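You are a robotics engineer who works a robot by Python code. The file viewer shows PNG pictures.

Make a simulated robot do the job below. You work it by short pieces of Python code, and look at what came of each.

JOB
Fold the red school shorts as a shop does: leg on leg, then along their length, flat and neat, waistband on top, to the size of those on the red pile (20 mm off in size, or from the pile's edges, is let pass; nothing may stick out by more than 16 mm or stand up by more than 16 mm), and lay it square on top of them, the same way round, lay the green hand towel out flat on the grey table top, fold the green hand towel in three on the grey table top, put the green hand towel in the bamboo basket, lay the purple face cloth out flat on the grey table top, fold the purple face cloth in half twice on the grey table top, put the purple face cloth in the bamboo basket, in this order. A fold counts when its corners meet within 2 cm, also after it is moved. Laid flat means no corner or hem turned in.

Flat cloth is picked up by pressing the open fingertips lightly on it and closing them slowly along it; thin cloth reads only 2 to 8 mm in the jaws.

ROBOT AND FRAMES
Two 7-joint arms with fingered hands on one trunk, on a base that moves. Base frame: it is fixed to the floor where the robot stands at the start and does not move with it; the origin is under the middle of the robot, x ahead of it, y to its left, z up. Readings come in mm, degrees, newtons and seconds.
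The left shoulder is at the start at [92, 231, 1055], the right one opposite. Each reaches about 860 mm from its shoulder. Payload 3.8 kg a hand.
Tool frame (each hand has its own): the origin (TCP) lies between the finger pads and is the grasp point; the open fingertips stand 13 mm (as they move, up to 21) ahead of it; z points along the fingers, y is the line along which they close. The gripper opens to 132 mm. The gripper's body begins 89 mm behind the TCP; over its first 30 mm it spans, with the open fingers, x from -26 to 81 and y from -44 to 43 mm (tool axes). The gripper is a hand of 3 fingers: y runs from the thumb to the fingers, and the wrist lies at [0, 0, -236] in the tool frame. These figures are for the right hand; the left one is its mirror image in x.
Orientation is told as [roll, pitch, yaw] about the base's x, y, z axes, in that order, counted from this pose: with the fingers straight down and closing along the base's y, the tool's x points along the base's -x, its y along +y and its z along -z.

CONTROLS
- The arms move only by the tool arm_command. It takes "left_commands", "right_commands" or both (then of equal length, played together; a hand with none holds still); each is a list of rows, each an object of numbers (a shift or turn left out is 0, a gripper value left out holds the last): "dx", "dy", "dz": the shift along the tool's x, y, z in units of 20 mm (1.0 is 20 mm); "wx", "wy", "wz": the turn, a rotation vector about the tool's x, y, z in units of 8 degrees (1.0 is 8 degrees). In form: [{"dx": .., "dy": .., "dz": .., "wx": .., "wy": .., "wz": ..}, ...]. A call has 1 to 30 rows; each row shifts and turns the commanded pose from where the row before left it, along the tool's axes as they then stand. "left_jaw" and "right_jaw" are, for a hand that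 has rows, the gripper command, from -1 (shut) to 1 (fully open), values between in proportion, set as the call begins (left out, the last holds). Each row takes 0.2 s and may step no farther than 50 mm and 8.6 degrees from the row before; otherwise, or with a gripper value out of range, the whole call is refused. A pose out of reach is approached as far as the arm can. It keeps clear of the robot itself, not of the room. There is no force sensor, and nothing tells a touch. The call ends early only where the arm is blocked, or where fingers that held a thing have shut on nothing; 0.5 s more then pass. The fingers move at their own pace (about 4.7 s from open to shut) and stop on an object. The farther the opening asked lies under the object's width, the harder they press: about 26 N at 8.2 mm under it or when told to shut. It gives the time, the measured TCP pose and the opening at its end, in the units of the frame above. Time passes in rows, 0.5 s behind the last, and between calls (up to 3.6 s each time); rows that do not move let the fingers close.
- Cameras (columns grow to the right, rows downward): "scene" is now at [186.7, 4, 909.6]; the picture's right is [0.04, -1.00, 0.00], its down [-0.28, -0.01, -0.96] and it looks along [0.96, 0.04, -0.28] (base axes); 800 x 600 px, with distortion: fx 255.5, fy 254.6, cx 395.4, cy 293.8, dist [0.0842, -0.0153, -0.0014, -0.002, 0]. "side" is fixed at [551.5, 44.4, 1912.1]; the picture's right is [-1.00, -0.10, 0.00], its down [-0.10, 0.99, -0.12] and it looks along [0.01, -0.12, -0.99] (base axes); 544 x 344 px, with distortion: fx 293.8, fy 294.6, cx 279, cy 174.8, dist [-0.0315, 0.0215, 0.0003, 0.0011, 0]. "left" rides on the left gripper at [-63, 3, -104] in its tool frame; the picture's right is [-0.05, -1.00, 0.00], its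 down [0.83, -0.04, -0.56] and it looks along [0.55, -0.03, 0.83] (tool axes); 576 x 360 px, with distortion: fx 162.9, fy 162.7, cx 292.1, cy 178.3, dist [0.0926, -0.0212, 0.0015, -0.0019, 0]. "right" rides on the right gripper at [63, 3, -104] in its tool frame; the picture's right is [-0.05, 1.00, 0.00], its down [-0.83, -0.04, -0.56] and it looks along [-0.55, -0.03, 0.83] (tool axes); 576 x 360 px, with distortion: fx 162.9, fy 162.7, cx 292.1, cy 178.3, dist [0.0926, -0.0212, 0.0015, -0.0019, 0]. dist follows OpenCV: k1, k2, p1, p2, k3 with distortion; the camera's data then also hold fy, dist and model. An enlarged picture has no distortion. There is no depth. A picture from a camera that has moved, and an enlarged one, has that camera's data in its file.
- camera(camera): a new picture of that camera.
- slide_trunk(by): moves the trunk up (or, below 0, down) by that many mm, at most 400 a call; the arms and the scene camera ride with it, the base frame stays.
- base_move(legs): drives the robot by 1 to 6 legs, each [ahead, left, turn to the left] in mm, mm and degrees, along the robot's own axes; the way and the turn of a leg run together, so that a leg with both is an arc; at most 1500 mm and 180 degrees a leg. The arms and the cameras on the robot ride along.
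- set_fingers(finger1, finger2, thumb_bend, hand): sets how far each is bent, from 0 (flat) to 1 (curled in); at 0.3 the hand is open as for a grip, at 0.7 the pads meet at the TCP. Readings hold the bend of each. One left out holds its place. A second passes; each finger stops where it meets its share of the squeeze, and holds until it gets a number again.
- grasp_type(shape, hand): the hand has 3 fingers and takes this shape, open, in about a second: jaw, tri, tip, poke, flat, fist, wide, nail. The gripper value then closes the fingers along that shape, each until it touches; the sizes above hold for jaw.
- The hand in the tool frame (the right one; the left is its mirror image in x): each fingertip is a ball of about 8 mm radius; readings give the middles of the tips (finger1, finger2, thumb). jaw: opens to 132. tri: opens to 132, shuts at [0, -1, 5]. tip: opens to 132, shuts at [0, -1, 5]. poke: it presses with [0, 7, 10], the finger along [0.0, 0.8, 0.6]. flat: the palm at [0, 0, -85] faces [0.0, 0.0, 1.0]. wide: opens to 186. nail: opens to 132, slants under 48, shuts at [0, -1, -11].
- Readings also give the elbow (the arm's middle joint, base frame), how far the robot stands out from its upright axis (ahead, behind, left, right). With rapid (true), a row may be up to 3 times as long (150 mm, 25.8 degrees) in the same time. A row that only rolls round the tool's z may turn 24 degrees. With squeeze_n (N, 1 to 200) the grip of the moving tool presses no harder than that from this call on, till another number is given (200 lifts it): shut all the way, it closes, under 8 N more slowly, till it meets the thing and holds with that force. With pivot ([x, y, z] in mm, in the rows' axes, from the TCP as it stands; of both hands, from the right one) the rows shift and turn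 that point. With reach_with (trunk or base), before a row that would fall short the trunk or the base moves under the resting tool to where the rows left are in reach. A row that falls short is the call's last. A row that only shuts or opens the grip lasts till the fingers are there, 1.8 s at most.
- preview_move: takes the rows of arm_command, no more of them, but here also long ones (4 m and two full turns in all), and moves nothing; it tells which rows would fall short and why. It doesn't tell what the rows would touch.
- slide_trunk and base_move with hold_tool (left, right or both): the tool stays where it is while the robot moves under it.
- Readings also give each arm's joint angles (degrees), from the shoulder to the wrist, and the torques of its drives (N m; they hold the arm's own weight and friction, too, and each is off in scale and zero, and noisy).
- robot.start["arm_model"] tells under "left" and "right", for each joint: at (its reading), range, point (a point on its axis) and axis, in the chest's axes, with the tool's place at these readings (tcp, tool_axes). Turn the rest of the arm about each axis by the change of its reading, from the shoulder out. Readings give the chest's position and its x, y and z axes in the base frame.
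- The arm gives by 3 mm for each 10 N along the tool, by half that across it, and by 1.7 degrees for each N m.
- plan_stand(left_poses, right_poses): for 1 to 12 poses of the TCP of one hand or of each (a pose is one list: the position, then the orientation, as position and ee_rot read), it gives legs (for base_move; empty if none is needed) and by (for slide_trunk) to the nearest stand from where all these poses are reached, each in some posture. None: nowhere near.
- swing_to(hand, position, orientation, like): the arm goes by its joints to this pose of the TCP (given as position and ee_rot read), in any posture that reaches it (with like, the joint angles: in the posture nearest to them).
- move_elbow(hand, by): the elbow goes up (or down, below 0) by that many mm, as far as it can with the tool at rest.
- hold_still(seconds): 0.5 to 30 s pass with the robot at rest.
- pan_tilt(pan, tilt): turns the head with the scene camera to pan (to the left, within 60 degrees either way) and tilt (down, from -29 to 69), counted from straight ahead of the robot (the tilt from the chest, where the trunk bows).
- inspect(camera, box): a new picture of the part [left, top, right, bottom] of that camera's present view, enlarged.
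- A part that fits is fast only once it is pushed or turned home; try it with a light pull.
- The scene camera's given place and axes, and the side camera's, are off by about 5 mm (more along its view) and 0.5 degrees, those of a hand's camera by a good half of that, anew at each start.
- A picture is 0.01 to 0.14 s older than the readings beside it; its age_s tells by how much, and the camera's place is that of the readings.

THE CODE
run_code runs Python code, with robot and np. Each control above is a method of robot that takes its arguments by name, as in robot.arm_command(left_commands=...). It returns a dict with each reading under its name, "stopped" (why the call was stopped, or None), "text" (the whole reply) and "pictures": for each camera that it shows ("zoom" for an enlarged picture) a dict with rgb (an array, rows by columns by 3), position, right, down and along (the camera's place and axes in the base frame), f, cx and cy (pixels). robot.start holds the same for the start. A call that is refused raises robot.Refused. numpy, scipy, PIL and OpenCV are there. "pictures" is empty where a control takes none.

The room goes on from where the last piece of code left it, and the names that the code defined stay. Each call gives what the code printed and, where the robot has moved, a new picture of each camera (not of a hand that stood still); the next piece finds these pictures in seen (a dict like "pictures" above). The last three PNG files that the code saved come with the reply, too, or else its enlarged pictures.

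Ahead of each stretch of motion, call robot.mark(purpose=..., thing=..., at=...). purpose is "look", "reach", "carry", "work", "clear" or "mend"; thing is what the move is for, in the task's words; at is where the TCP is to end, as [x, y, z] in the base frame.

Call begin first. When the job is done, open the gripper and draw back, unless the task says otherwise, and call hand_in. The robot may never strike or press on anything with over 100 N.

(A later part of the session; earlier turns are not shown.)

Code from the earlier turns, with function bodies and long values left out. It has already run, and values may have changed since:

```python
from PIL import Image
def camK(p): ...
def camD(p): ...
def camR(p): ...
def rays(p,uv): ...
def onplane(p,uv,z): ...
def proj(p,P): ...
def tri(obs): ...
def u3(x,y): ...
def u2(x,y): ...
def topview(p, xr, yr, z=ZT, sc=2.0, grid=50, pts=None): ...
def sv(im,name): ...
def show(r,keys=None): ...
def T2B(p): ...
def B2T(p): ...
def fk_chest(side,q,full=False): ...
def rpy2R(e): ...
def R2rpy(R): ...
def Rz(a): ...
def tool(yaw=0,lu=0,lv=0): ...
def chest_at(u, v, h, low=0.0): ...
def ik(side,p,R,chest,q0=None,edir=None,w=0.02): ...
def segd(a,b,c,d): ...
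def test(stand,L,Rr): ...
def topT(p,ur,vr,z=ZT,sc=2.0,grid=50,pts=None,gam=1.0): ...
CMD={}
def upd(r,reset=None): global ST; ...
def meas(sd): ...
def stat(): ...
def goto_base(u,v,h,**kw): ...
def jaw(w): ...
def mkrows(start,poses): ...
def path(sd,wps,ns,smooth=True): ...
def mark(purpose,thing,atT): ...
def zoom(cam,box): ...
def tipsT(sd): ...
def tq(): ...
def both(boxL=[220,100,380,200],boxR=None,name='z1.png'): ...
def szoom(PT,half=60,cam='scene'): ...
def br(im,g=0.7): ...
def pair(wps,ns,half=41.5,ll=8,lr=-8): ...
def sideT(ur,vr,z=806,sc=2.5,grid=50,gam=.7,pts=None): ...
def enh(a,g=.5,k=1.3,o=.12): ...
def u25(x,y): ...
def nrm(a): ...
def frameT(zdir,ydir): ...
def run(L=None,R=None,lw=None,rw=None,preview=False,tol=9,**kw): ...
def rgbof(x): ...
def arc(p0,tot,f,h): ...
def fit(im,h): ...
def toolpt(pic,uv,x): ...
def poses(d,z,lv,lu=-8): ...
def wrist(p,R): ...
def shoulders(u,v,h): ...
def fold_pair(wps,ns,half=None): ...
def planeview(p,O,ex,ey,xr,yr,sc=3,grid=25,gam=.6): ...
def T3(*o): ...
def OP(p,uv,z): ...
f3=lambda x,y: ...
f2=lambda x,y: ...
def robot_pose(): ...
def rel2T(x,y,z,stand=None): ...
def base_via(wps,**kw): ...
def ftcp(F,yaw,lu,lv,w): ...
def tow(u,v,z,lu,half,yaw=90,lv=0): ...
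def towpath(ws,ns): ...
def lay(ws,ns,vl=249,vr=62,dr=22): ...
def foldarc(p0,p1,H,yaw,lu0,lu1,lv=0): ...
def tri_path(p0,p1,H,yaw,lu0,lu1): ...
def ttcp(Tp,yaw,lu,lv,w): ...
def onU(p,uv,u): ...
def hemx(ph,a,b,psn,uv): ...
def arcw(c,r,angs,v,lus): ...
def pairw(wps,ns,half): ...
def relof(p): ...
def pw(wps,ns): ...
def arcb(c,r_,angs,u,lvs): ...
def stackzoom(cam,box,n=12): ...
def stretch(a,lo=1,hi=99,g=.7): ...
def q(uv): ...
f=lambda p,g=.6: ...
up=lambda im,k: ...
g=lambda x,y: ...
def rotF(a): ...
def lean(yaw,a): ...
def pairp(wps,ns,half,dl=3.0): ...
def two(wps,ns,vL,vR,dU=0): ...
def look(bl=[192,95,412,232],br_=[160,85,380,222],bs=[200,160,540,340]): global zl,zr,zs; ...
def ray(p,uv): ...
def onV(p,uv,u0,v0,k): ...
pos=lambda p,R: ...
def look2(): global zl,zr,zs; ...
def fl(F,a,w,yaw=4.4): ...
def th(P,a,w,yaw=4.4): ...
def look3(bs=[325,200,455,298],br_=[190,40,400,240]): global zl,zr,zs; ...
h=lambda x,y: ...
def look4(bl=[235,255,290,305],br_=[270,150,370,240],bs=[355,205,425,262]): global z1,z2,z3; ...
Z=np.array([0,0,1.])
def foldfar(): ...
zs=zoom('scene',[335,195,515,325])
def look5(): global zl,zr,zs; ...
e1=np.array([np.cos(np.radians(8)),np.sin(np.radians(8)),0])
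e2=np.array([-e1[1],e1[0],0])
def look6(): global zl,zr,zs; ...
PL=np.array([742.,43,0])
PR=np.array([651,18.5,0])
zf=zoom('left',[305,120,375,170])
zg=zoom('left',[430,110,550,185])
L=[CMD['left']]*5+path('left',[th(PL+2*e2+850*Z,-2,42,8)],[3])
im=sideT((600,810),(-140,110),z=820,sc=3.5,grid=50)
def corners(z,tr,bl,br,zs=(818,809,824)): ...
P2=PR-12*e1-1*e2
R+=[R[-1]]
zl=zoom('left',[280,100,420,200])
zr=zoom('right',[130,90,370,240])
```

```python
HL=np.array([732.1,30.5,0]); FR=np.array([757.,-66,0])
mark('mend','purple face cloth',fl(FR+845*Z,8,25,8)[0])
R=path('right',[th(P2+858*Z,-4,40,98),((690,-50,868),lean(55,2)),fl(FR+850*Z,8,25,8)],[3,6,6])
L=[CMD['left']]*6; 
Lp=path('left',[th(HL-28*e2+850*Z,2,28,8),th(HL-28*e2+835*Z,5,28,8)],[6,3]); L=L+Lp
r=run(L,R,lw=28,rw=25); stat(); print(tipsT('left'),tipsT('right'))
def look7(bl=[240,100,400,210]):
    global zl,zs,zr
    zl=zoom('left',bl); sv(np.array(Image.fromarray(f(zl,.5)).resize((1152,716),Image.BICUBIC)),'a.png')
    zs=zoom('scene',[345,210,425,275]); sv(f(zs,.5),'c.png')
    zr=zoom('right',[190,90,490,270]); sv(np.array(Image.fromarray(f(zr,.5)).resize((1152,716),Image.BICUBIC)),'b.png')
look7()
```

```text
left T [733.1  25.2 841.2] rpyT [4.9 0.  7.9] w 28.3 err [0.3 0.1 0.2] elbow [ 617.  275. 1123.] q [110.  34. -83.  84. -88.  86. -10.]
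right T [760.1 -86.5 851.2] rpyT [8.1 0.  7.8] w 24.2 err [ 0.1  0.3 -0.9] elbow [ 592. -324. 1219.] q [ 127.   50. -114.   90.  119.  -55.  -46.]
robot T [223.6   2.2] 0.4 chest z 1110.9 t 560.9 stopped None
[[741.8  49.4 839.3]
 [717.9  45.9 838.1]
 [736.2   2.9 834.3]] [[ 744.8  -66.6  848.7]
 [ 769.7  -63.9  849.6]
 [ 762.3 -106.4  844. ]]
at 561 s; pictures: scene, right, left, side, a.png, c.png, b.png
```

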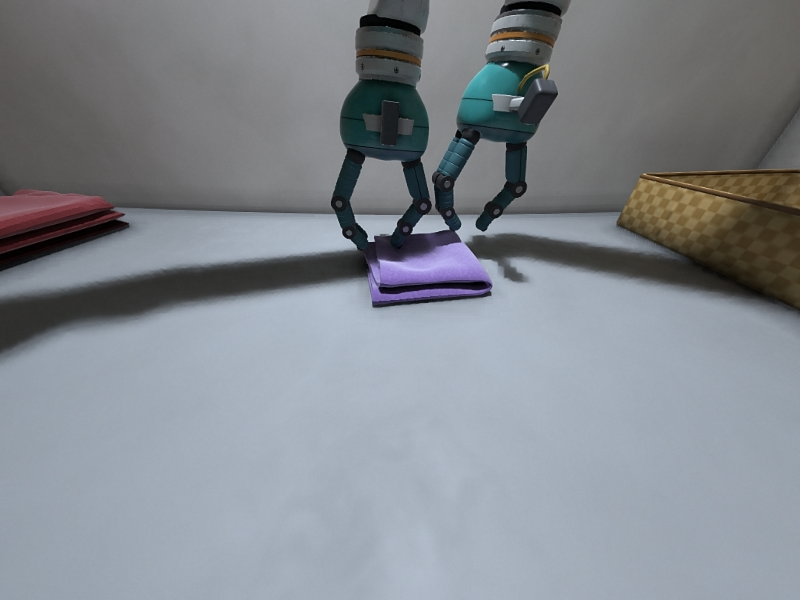

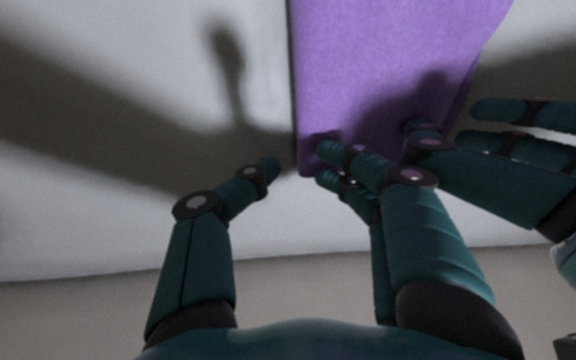

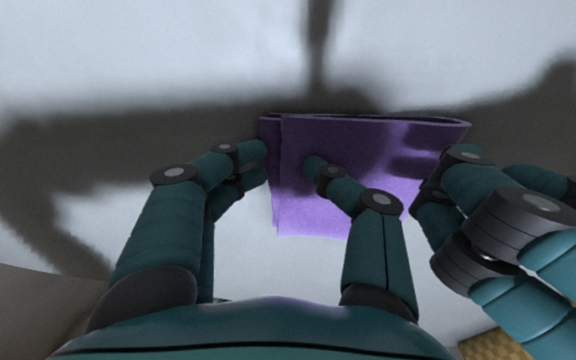

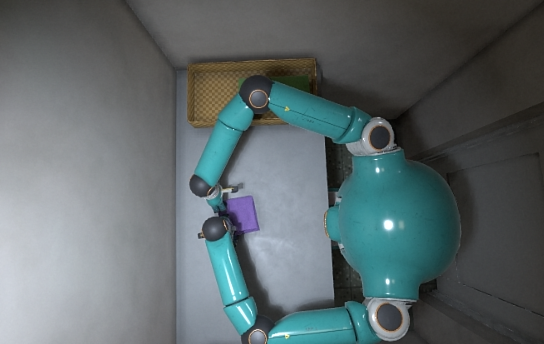

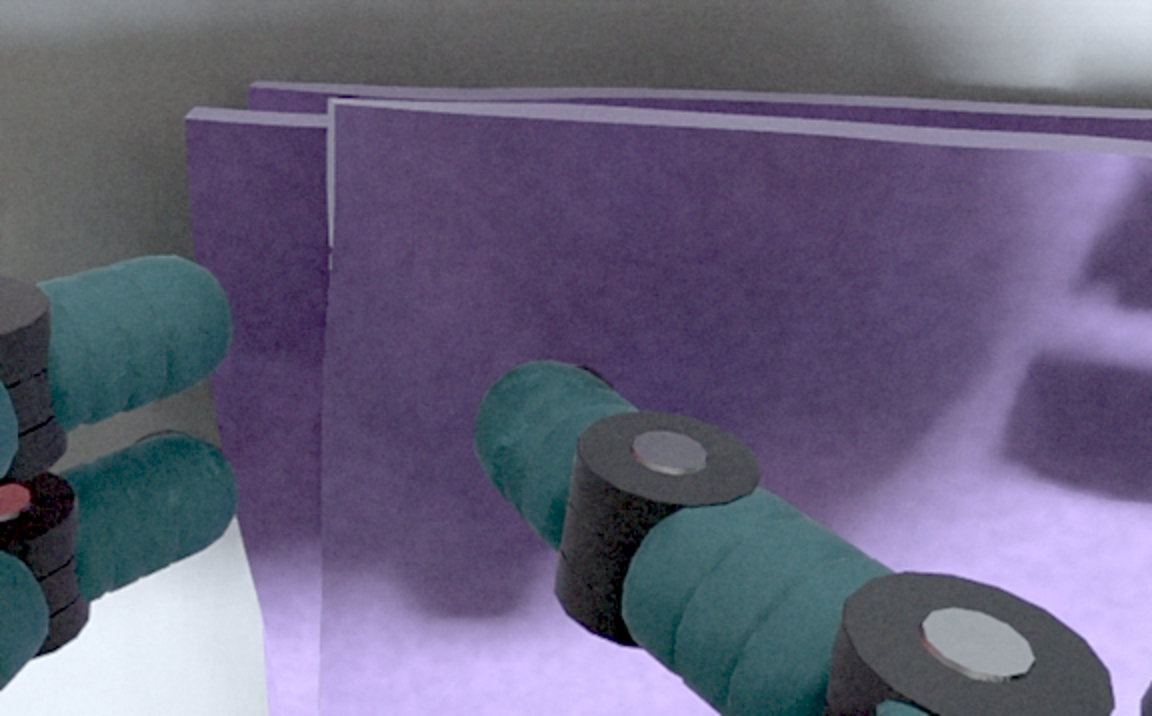

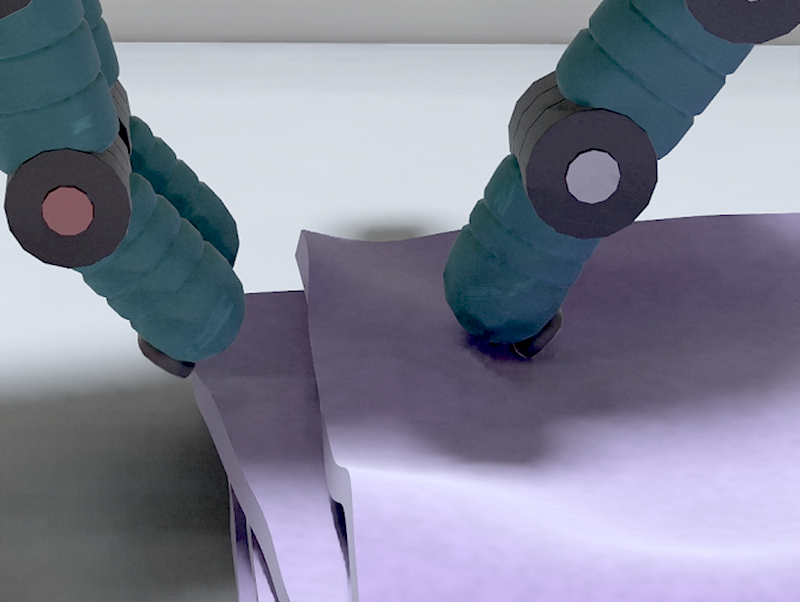

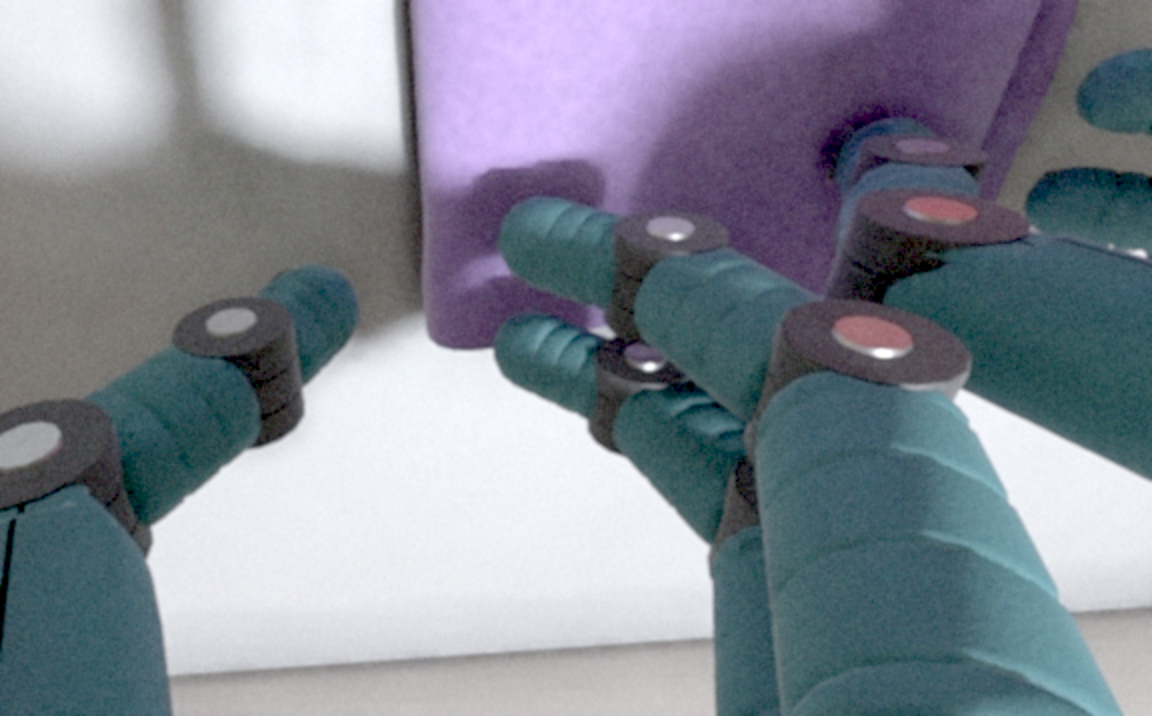

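```python
P0=HL-28*e2+833*Z
L=path('left',[th(P0,1,28,8)],[1]); r=run(L,None); print(tipsT('left'))
L=path('left',[th(P0,2,22,8),th(P0+1*e2,6,2,8)],[1,4])
r=run(L,None,lw=1); stat(); print(tipsT('left'))
look7()
```

```text
[[741.5  49.5 834.3]
 [717.5  45.9 833. ]
 [735.9   2.8 832.2]]
left T [734.9  12.8 837.9] rpyT [ 5.8 -0.1  8. ] w 0.0 err [ 0.4 -0.4 -0.1] elbow [ 618.  260. 1120.] q [110.  32. -84.  81. -89.  86. -10.]
right T [760.  -86.6 851.3] rpyT [8.1 0.  8. ] w 24.2 err [ 0.1  0.2 -0.8] elbow [ 592. -324. 1219.] q [ 127.   50. -114.   90.  119.  -55.  -46.]
robot T [223.6   2.2] 0.4 chest z 1110.9 t 562.9 stopped None
[[745.   23.9 833.2]
 [721.9  19.5 833.1]
 [735.4   7.9 832.1]]
at 563 s; pictures: scene, left, side, a.png, c.png, b.png
```

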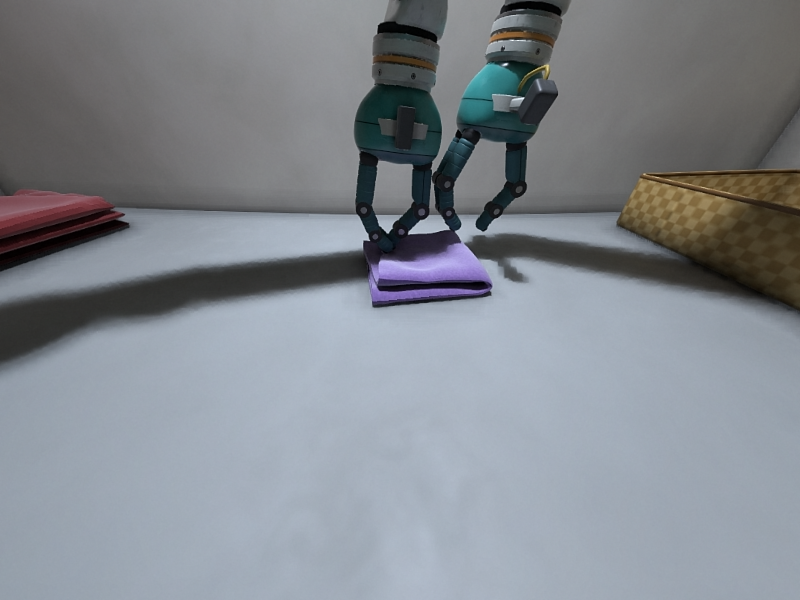

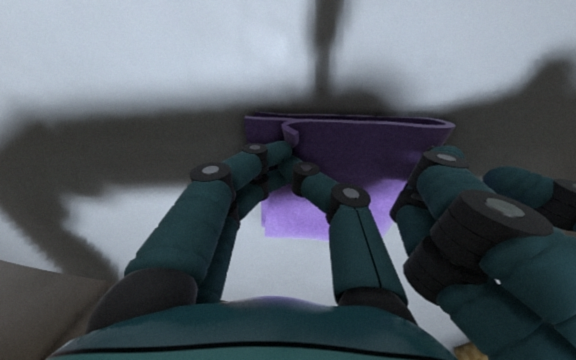

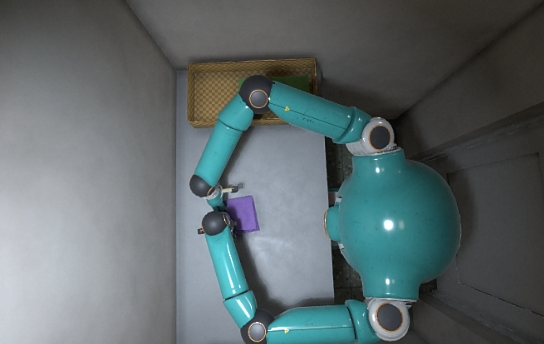

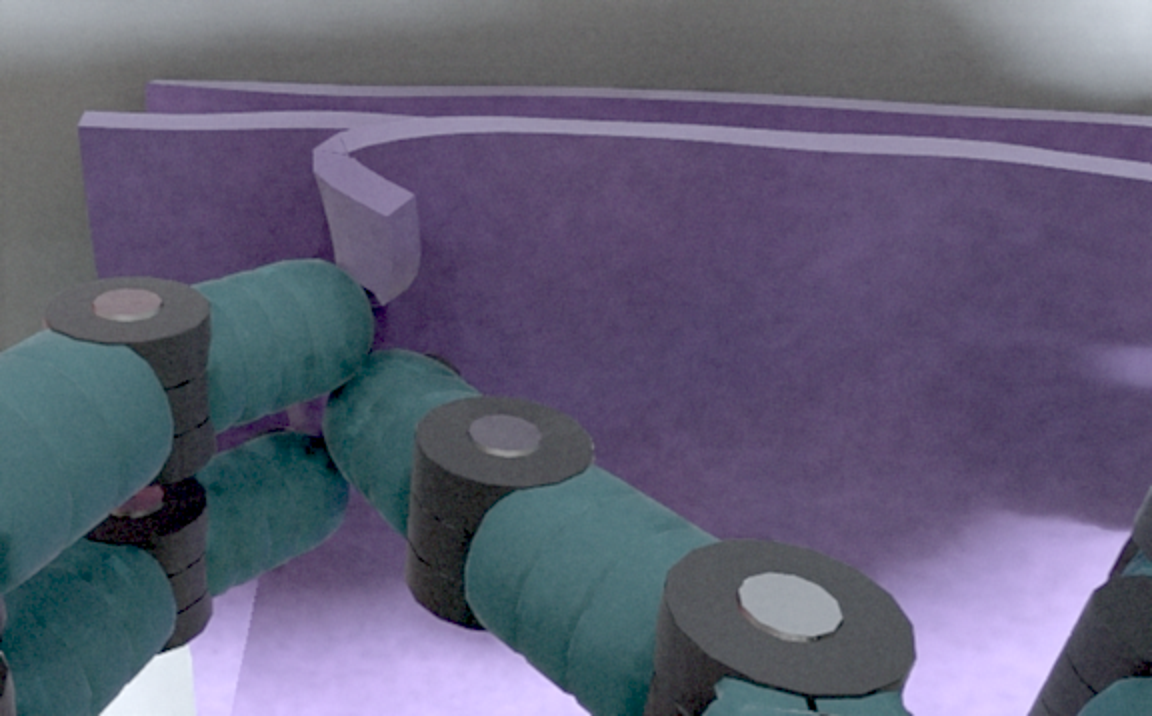

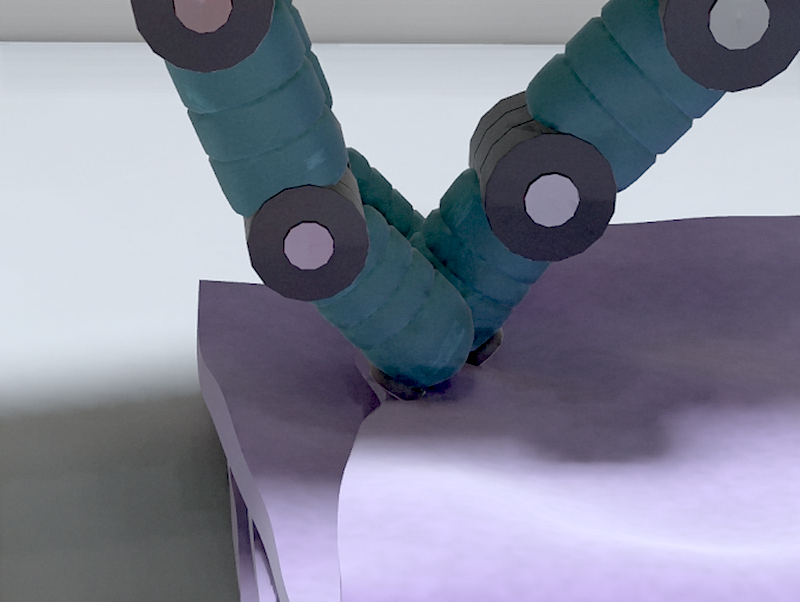

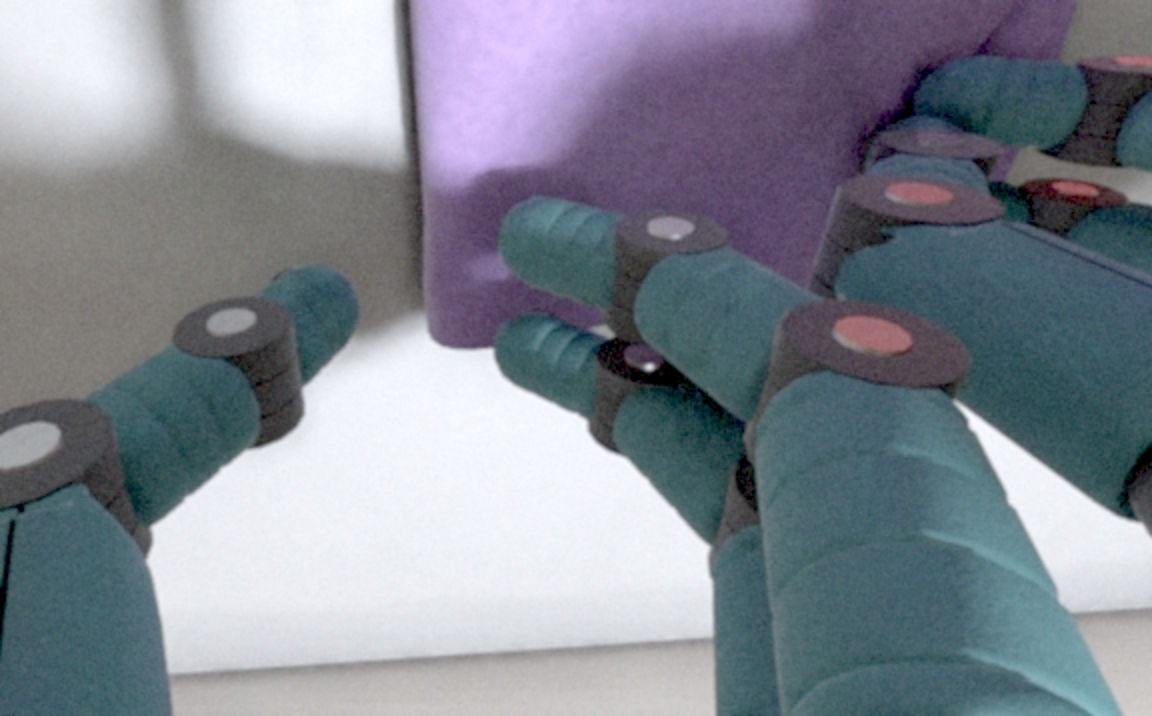

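```python
stat()
print(CMD)
print(tipsT('left')); print(tipsT('right'))
```

```text
left T [734.9  12.8 837.9] rpyT [ 5.8 -0.1  8. ] w 0.0 err [ 0.4 -0.4 -0.1] elbow [ 618.  260. 1120.] q [110.  32. -84.  81. -89.  86. -10.]
right T [760.  -86.6 851.3] rpyT [8.1 0.  8. ] w 24.2 err [ 0.1  0.2 -0.8] elbow [ 592. -324. 1219.] q [ 127.   50. -114.   90.  119.  -55.  -46.]
robot T [223.6   2.2] 0.4 chest z 1110.9 t 562.9 stopped None
{'left': (array([725.5, 115.3, 838. ]), array([[-1. , -0.3, -0. ],
       [-0.3,  1. ,  0.1],
       [-0. ,  0.1, -1. ]])), 'right': (array([764.6,  19.8, 852.1]), array([[-1. , -0.3, -0. ],
       [-0.3,  1. ,  0.1],
       [ 0. ,  0.1, -1. ]]))}
[[745.   23.9 833.2]
 [721.9  19.5 833.1]
 [735.4   7.9 832.1]]
[[ 744.7  -66.8  848.8]
 [ 769.6  -63.9  849.7]
 [ 762.3 -106.5  844.1]]
at 563 s; pictures: none, as the robot has not moved
```

```python
look7([220,80,420,205])
```

```text
at 563 s; pictures: a.png, c.png, b.png
```

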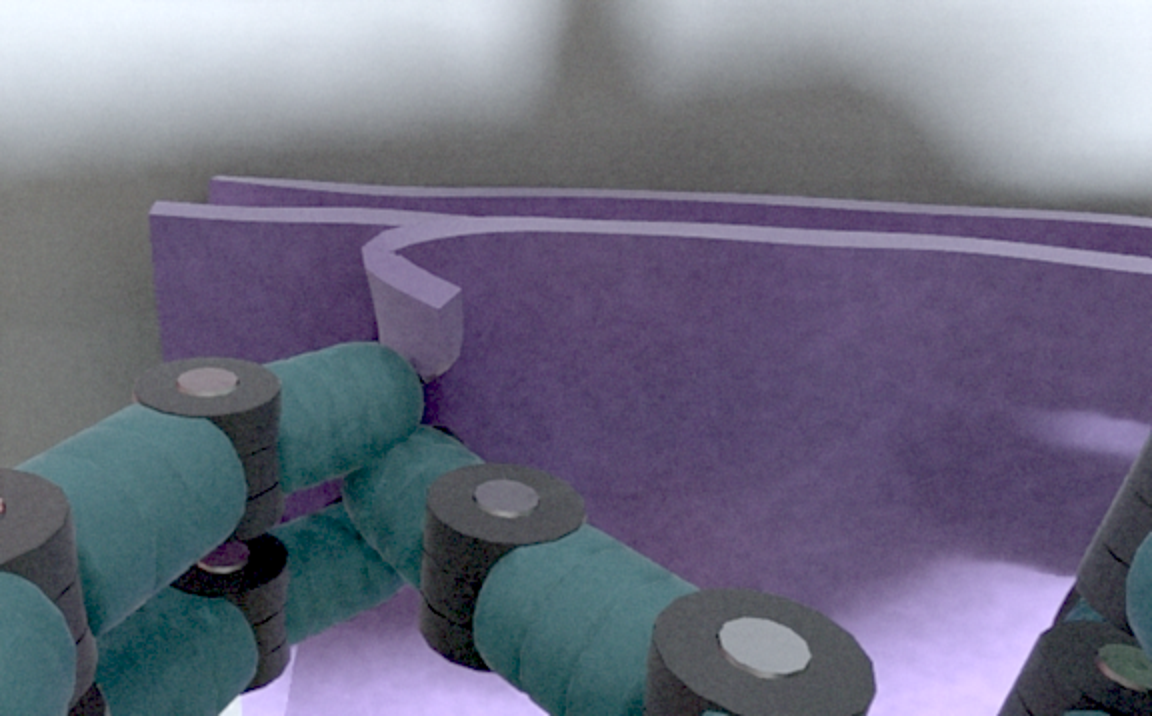

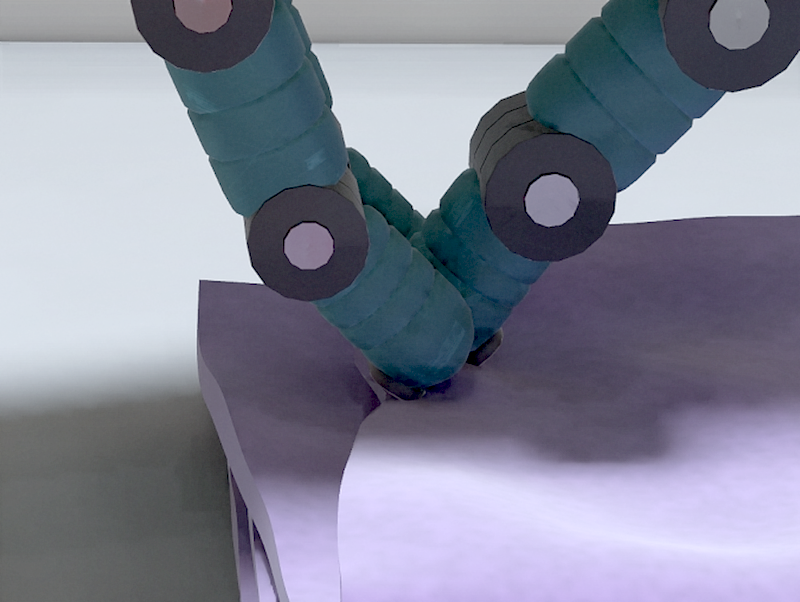

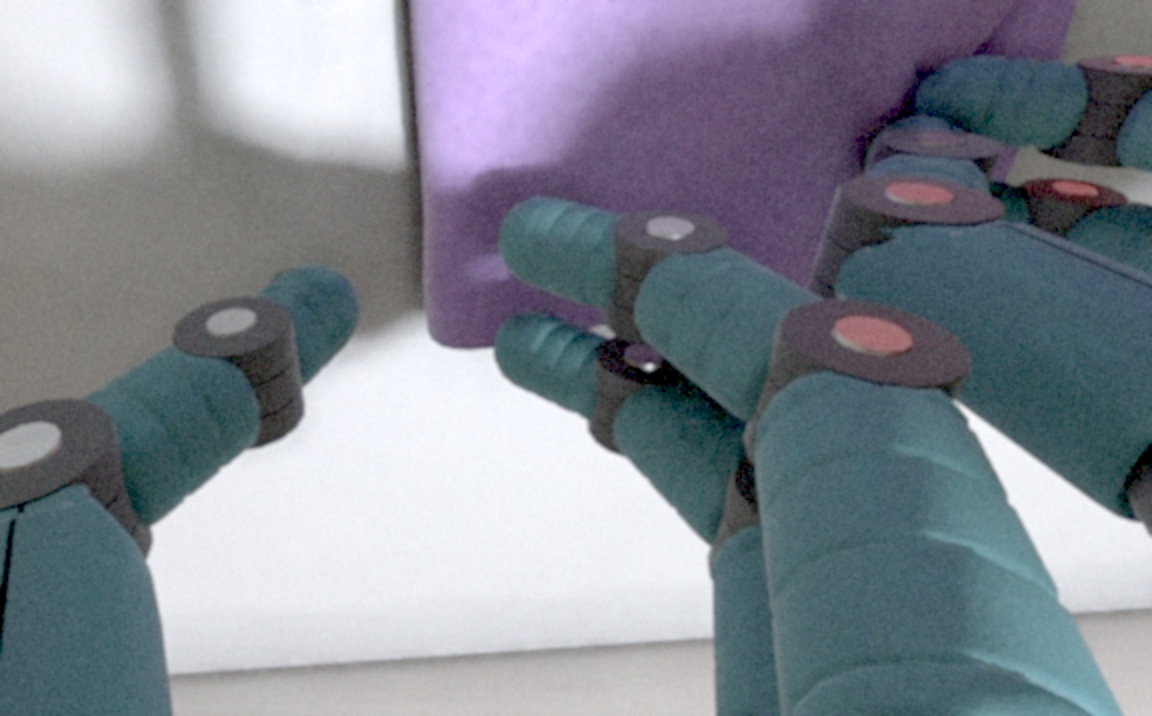

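```python
p0=B2T(CMD['left'][0]); print(p0,e1,e2)
mark('mend','purple face cloth',p0+e2*12+Z*4)
L=path('left',[(p0+Z*4+e2*3,None),(p0+Z*4+e2*12,None)],[2,3])
run(L,None); stat(); print(tipsT('left'))
look7([220,80,420,205])
```

```text
[734.5  13.2 838. ] [1.  0.1 0. ] [-0.1  1.   0. ]
left T [733.1  24.7 842.1] rpyT [ 5.8 -0.1  8. ] w 0.0 err [ 0.2 -0.4  0.1] elbow [ 617.  272. 1123.] q [110.  34. -83.  83. -88.  86. -10.]
right T [760.1 -86.6 851.3] rpyT [8.1 0.  8. ] w 24.2 err [ 0.2  0.2 -0.8] elbow [ 592. -325. 1219.] q [ 127.   50. -114.   90.  119.  -55.  -46.]
robot T [223.6   2.2] 0.4 chest z 1110.9 t 564.8 stopped None
[[744.2  29.8 838.1]
 [721.2  26.7 837. ]
 [733.4  24.7 839.2]]
at 565 s; pictures: scene, left, side, a.png, c.png, b.png
```

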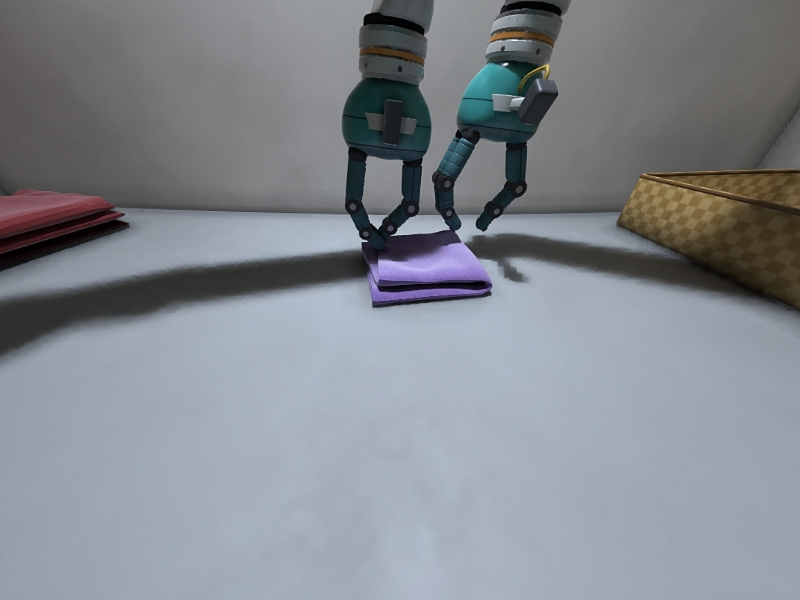

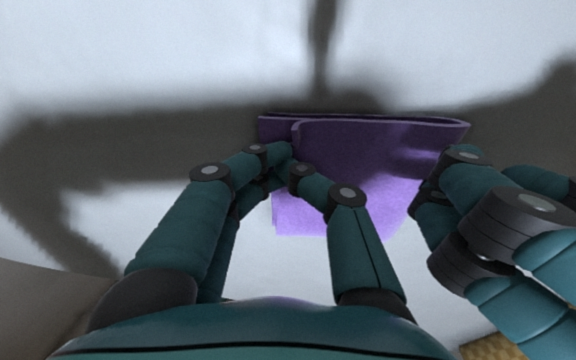

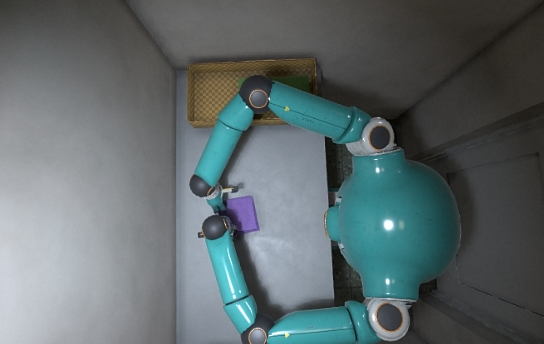

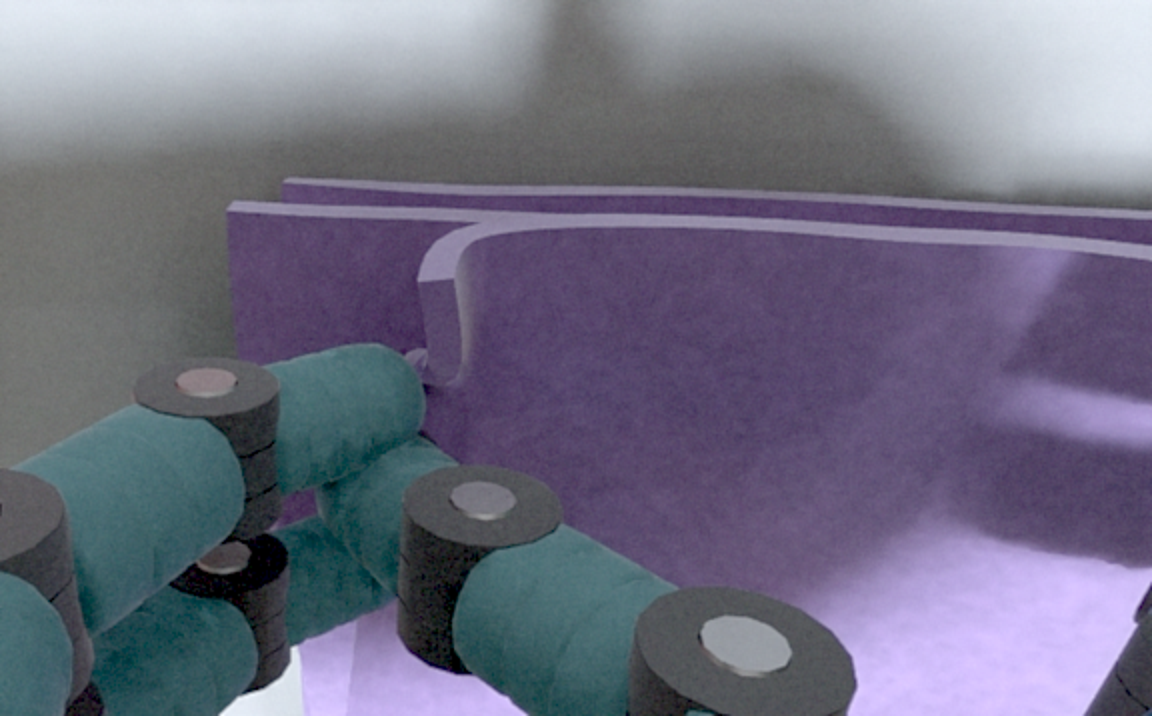

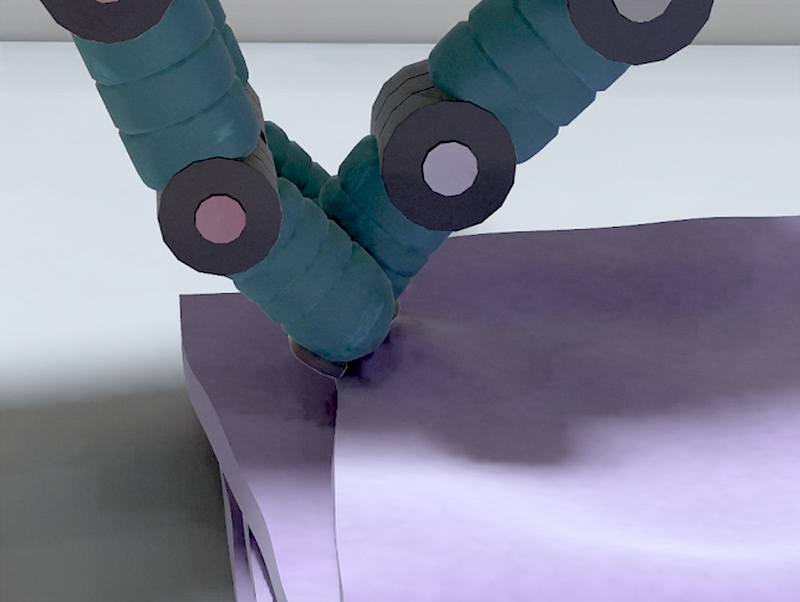

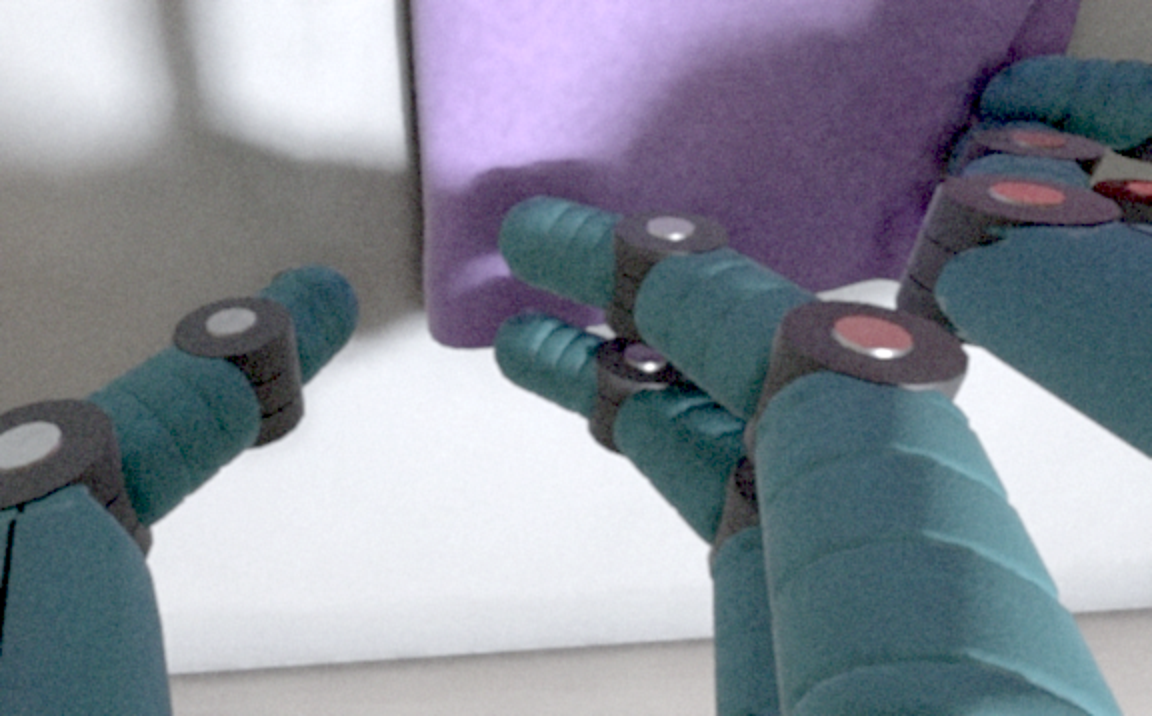

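```python
z1=zoom('left',[390,90,490,152]); sv(np.array(Image.fromarray(f(z1,.5)).resize((1152,716),Image.BICUBIC)),'a.png')
z2=zoom('left',[245,105,345,167]); sv(np.array(Image.fromarray(f(z2,.5)).resize((1152,716),Image.BICUBIC)),'b.png')
z3=zoom('scene',[350,215,510,320]); sv(f(z3,.5),'c.png')
print(z1['rgb'].shape,z3['rgb'].shape)
for q,zz in (((231,206),816),((285,181),807)): print(OP(zl,h(*q),zz)[0])
```

```text
(358, 576, 3) (602, 800, 3)
[758.8  59.3 816. ]
[761.3  54.2 807. ]
at 565 s; pictures: a.png, b.png, c.png
```

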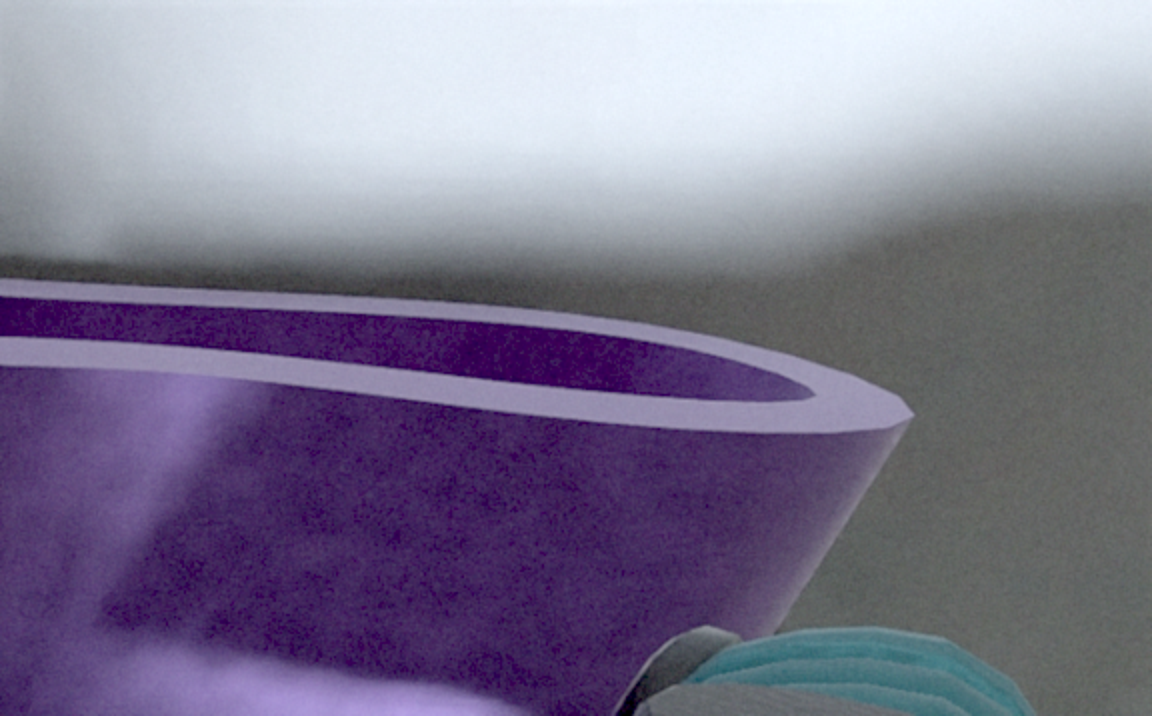

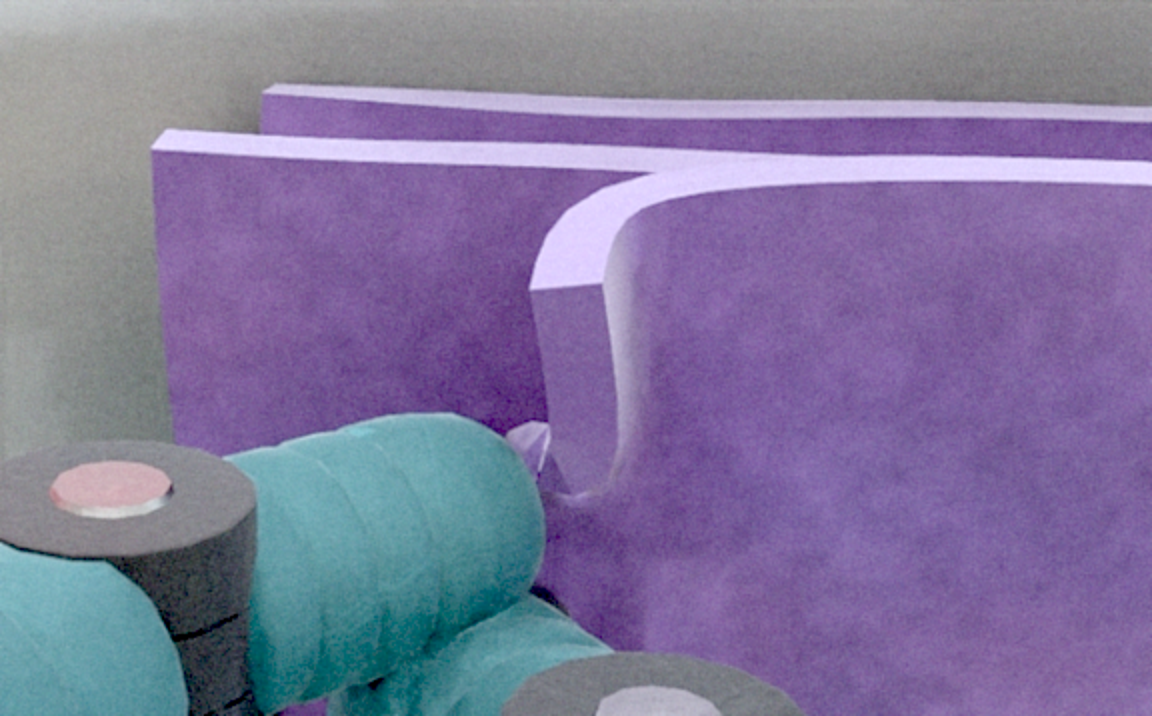

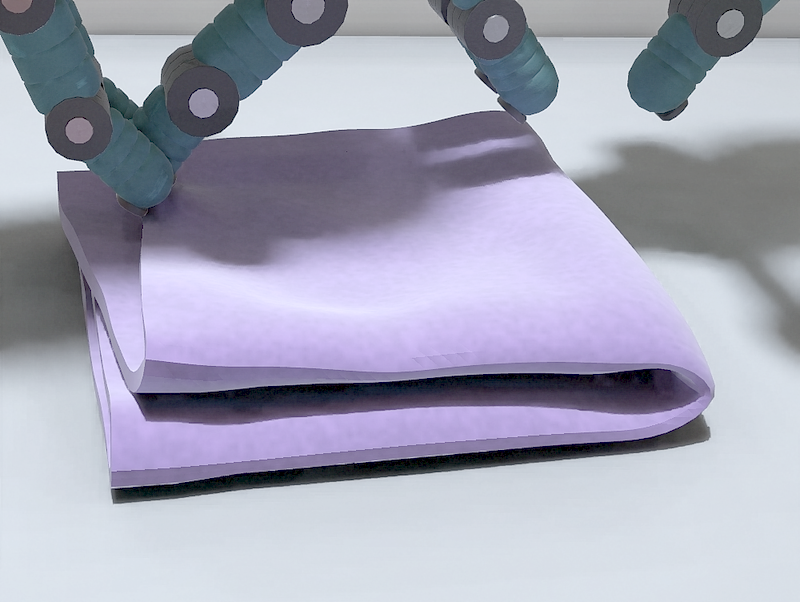

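```python
p0=B2T(CMD['left'][0])
L=path('left',[(p0+e2*7,None)],[3])
run(L,None); stat(); print(tipsT('left'))
look7([220,80,420,205])
for q,zz in (((231,206),816),((285,181),807)): pass
z3=zoom('scene',[350,215,510,320]); sv(f(z3,.5),'c.png')
```

```text
left T [732.1  31.7 842.2] rpyT [ 5.8 -0.1  8. ] w 0.0 err [ 0.3 -0.3  0.2] elbow [ 617.  279. 1124.] q [110.  35. -83.  84. -89.  86. -10.]
right T [760.  -86.6 851.3] rpyT [8.1 0.  8. ] w 24.2 err [ 0.1  0.2 -0.8] elbow [ 592. -325. 1219.] q [ 127.   50. -114.   90.  119.  -55.  -46.]
robot T [223.6   2.2] 0.4 chest z 1110.9 t 565.6 stopped None
[[743.2  36.8 838.2]
 [720.3  33.7 837.1]
 [732.5  31.7 839.3]]
at 569 s; pictures: scene, left, side, a.png, b.png, c.png
```

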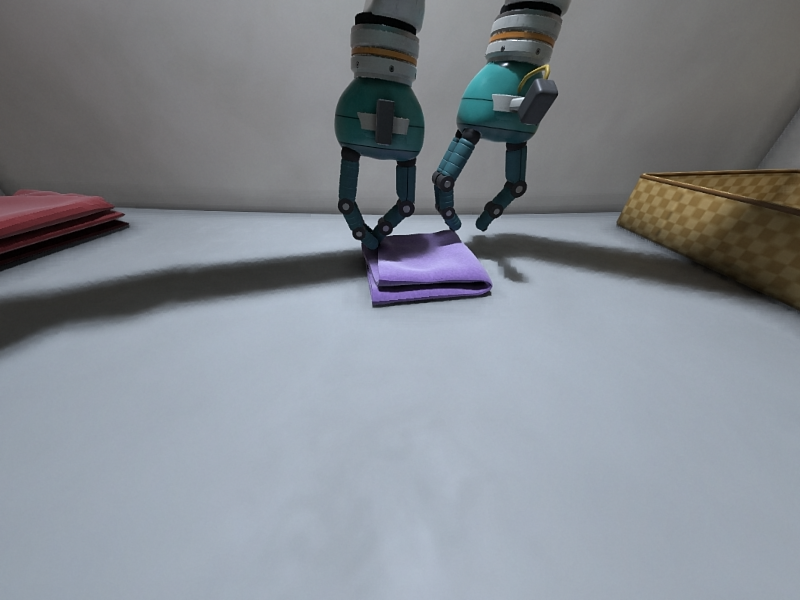

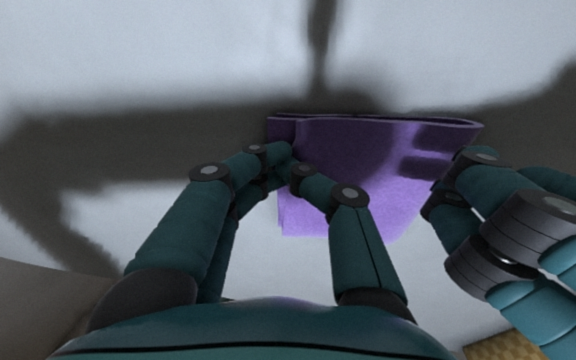

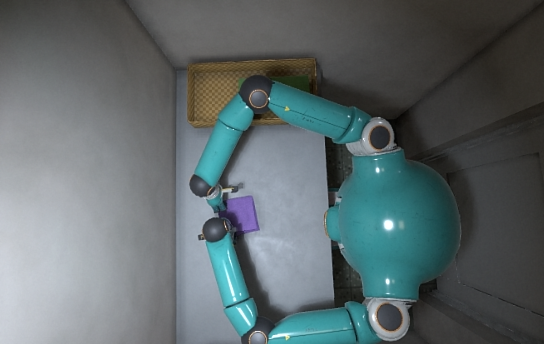

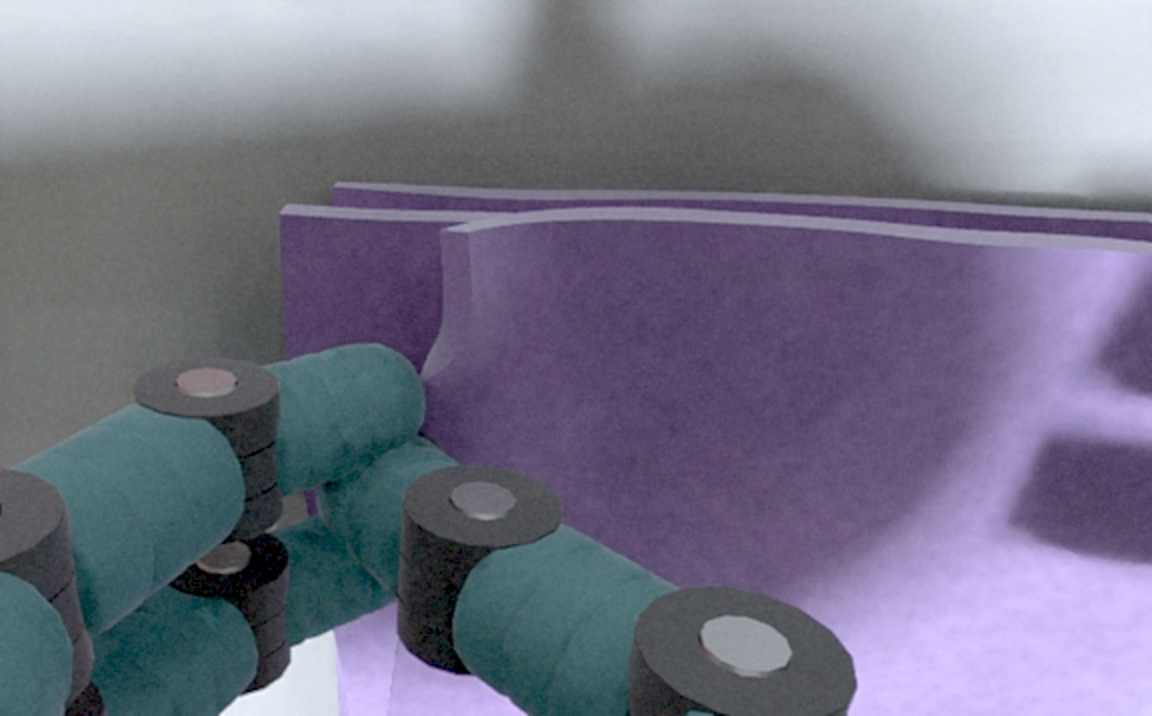

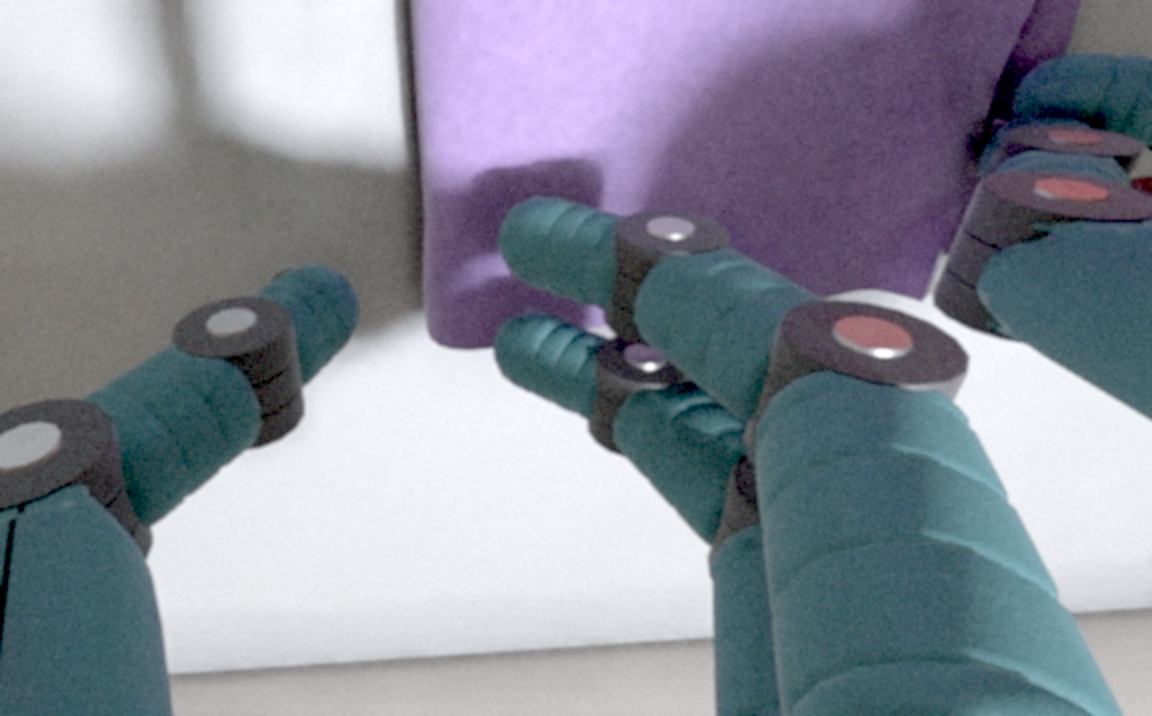

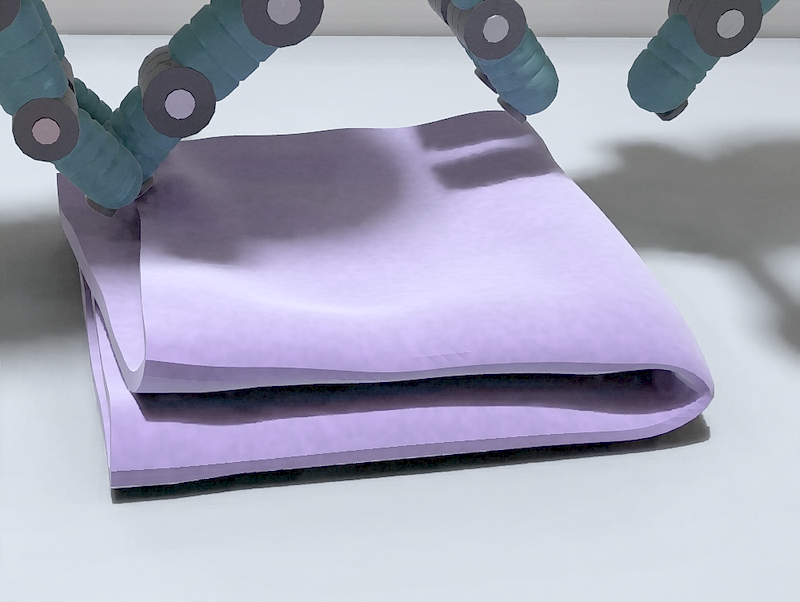

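```python
BRt=np.array([765.8,35.2,0])
PT=BRt-19*e1-20*e2
print(PT)
mark('mend','purple face cloth',PT+Z*845)
p0=B2T(CMD['left'][0])
L=path('left',[(p0+Z*8+e2*1,None),th(PT+Z*847,0,26,8)],[2,4])
run(L,None,lw=26); stat(); print(tipsT('left'))
look7([220,110,420,235])
```

```text
[749.8  12.8   0. ]
left T [747.4  34.5 851.4] rpyT [-0.1  0.   8. ] w 27.4 err [ 0.7 -0.   0.4] elbow [ 614.  300. 1123.] q [108.  39. -81.  85. -88.  83. -13.]
right T [760.1 -86.6 851.3] rpyT [8.1 0.  8. ] w 24.2 err [ 0.2  0.2 -0.8] elbow [ 592. -325. 1219.] q [ 127.   50. -114.   90.  119.  -55.  -46.]
robot T [223.6   2.2] 0.4 chest z 1110.9 t 571.4 stopped None
[[756.9  57.2 846.7]
 [732.5  53.7 846.5]
 [750.2  12.7 847.3]]
at 571 s; pictures: scene, left, side, a.png, c.png, b.png
```

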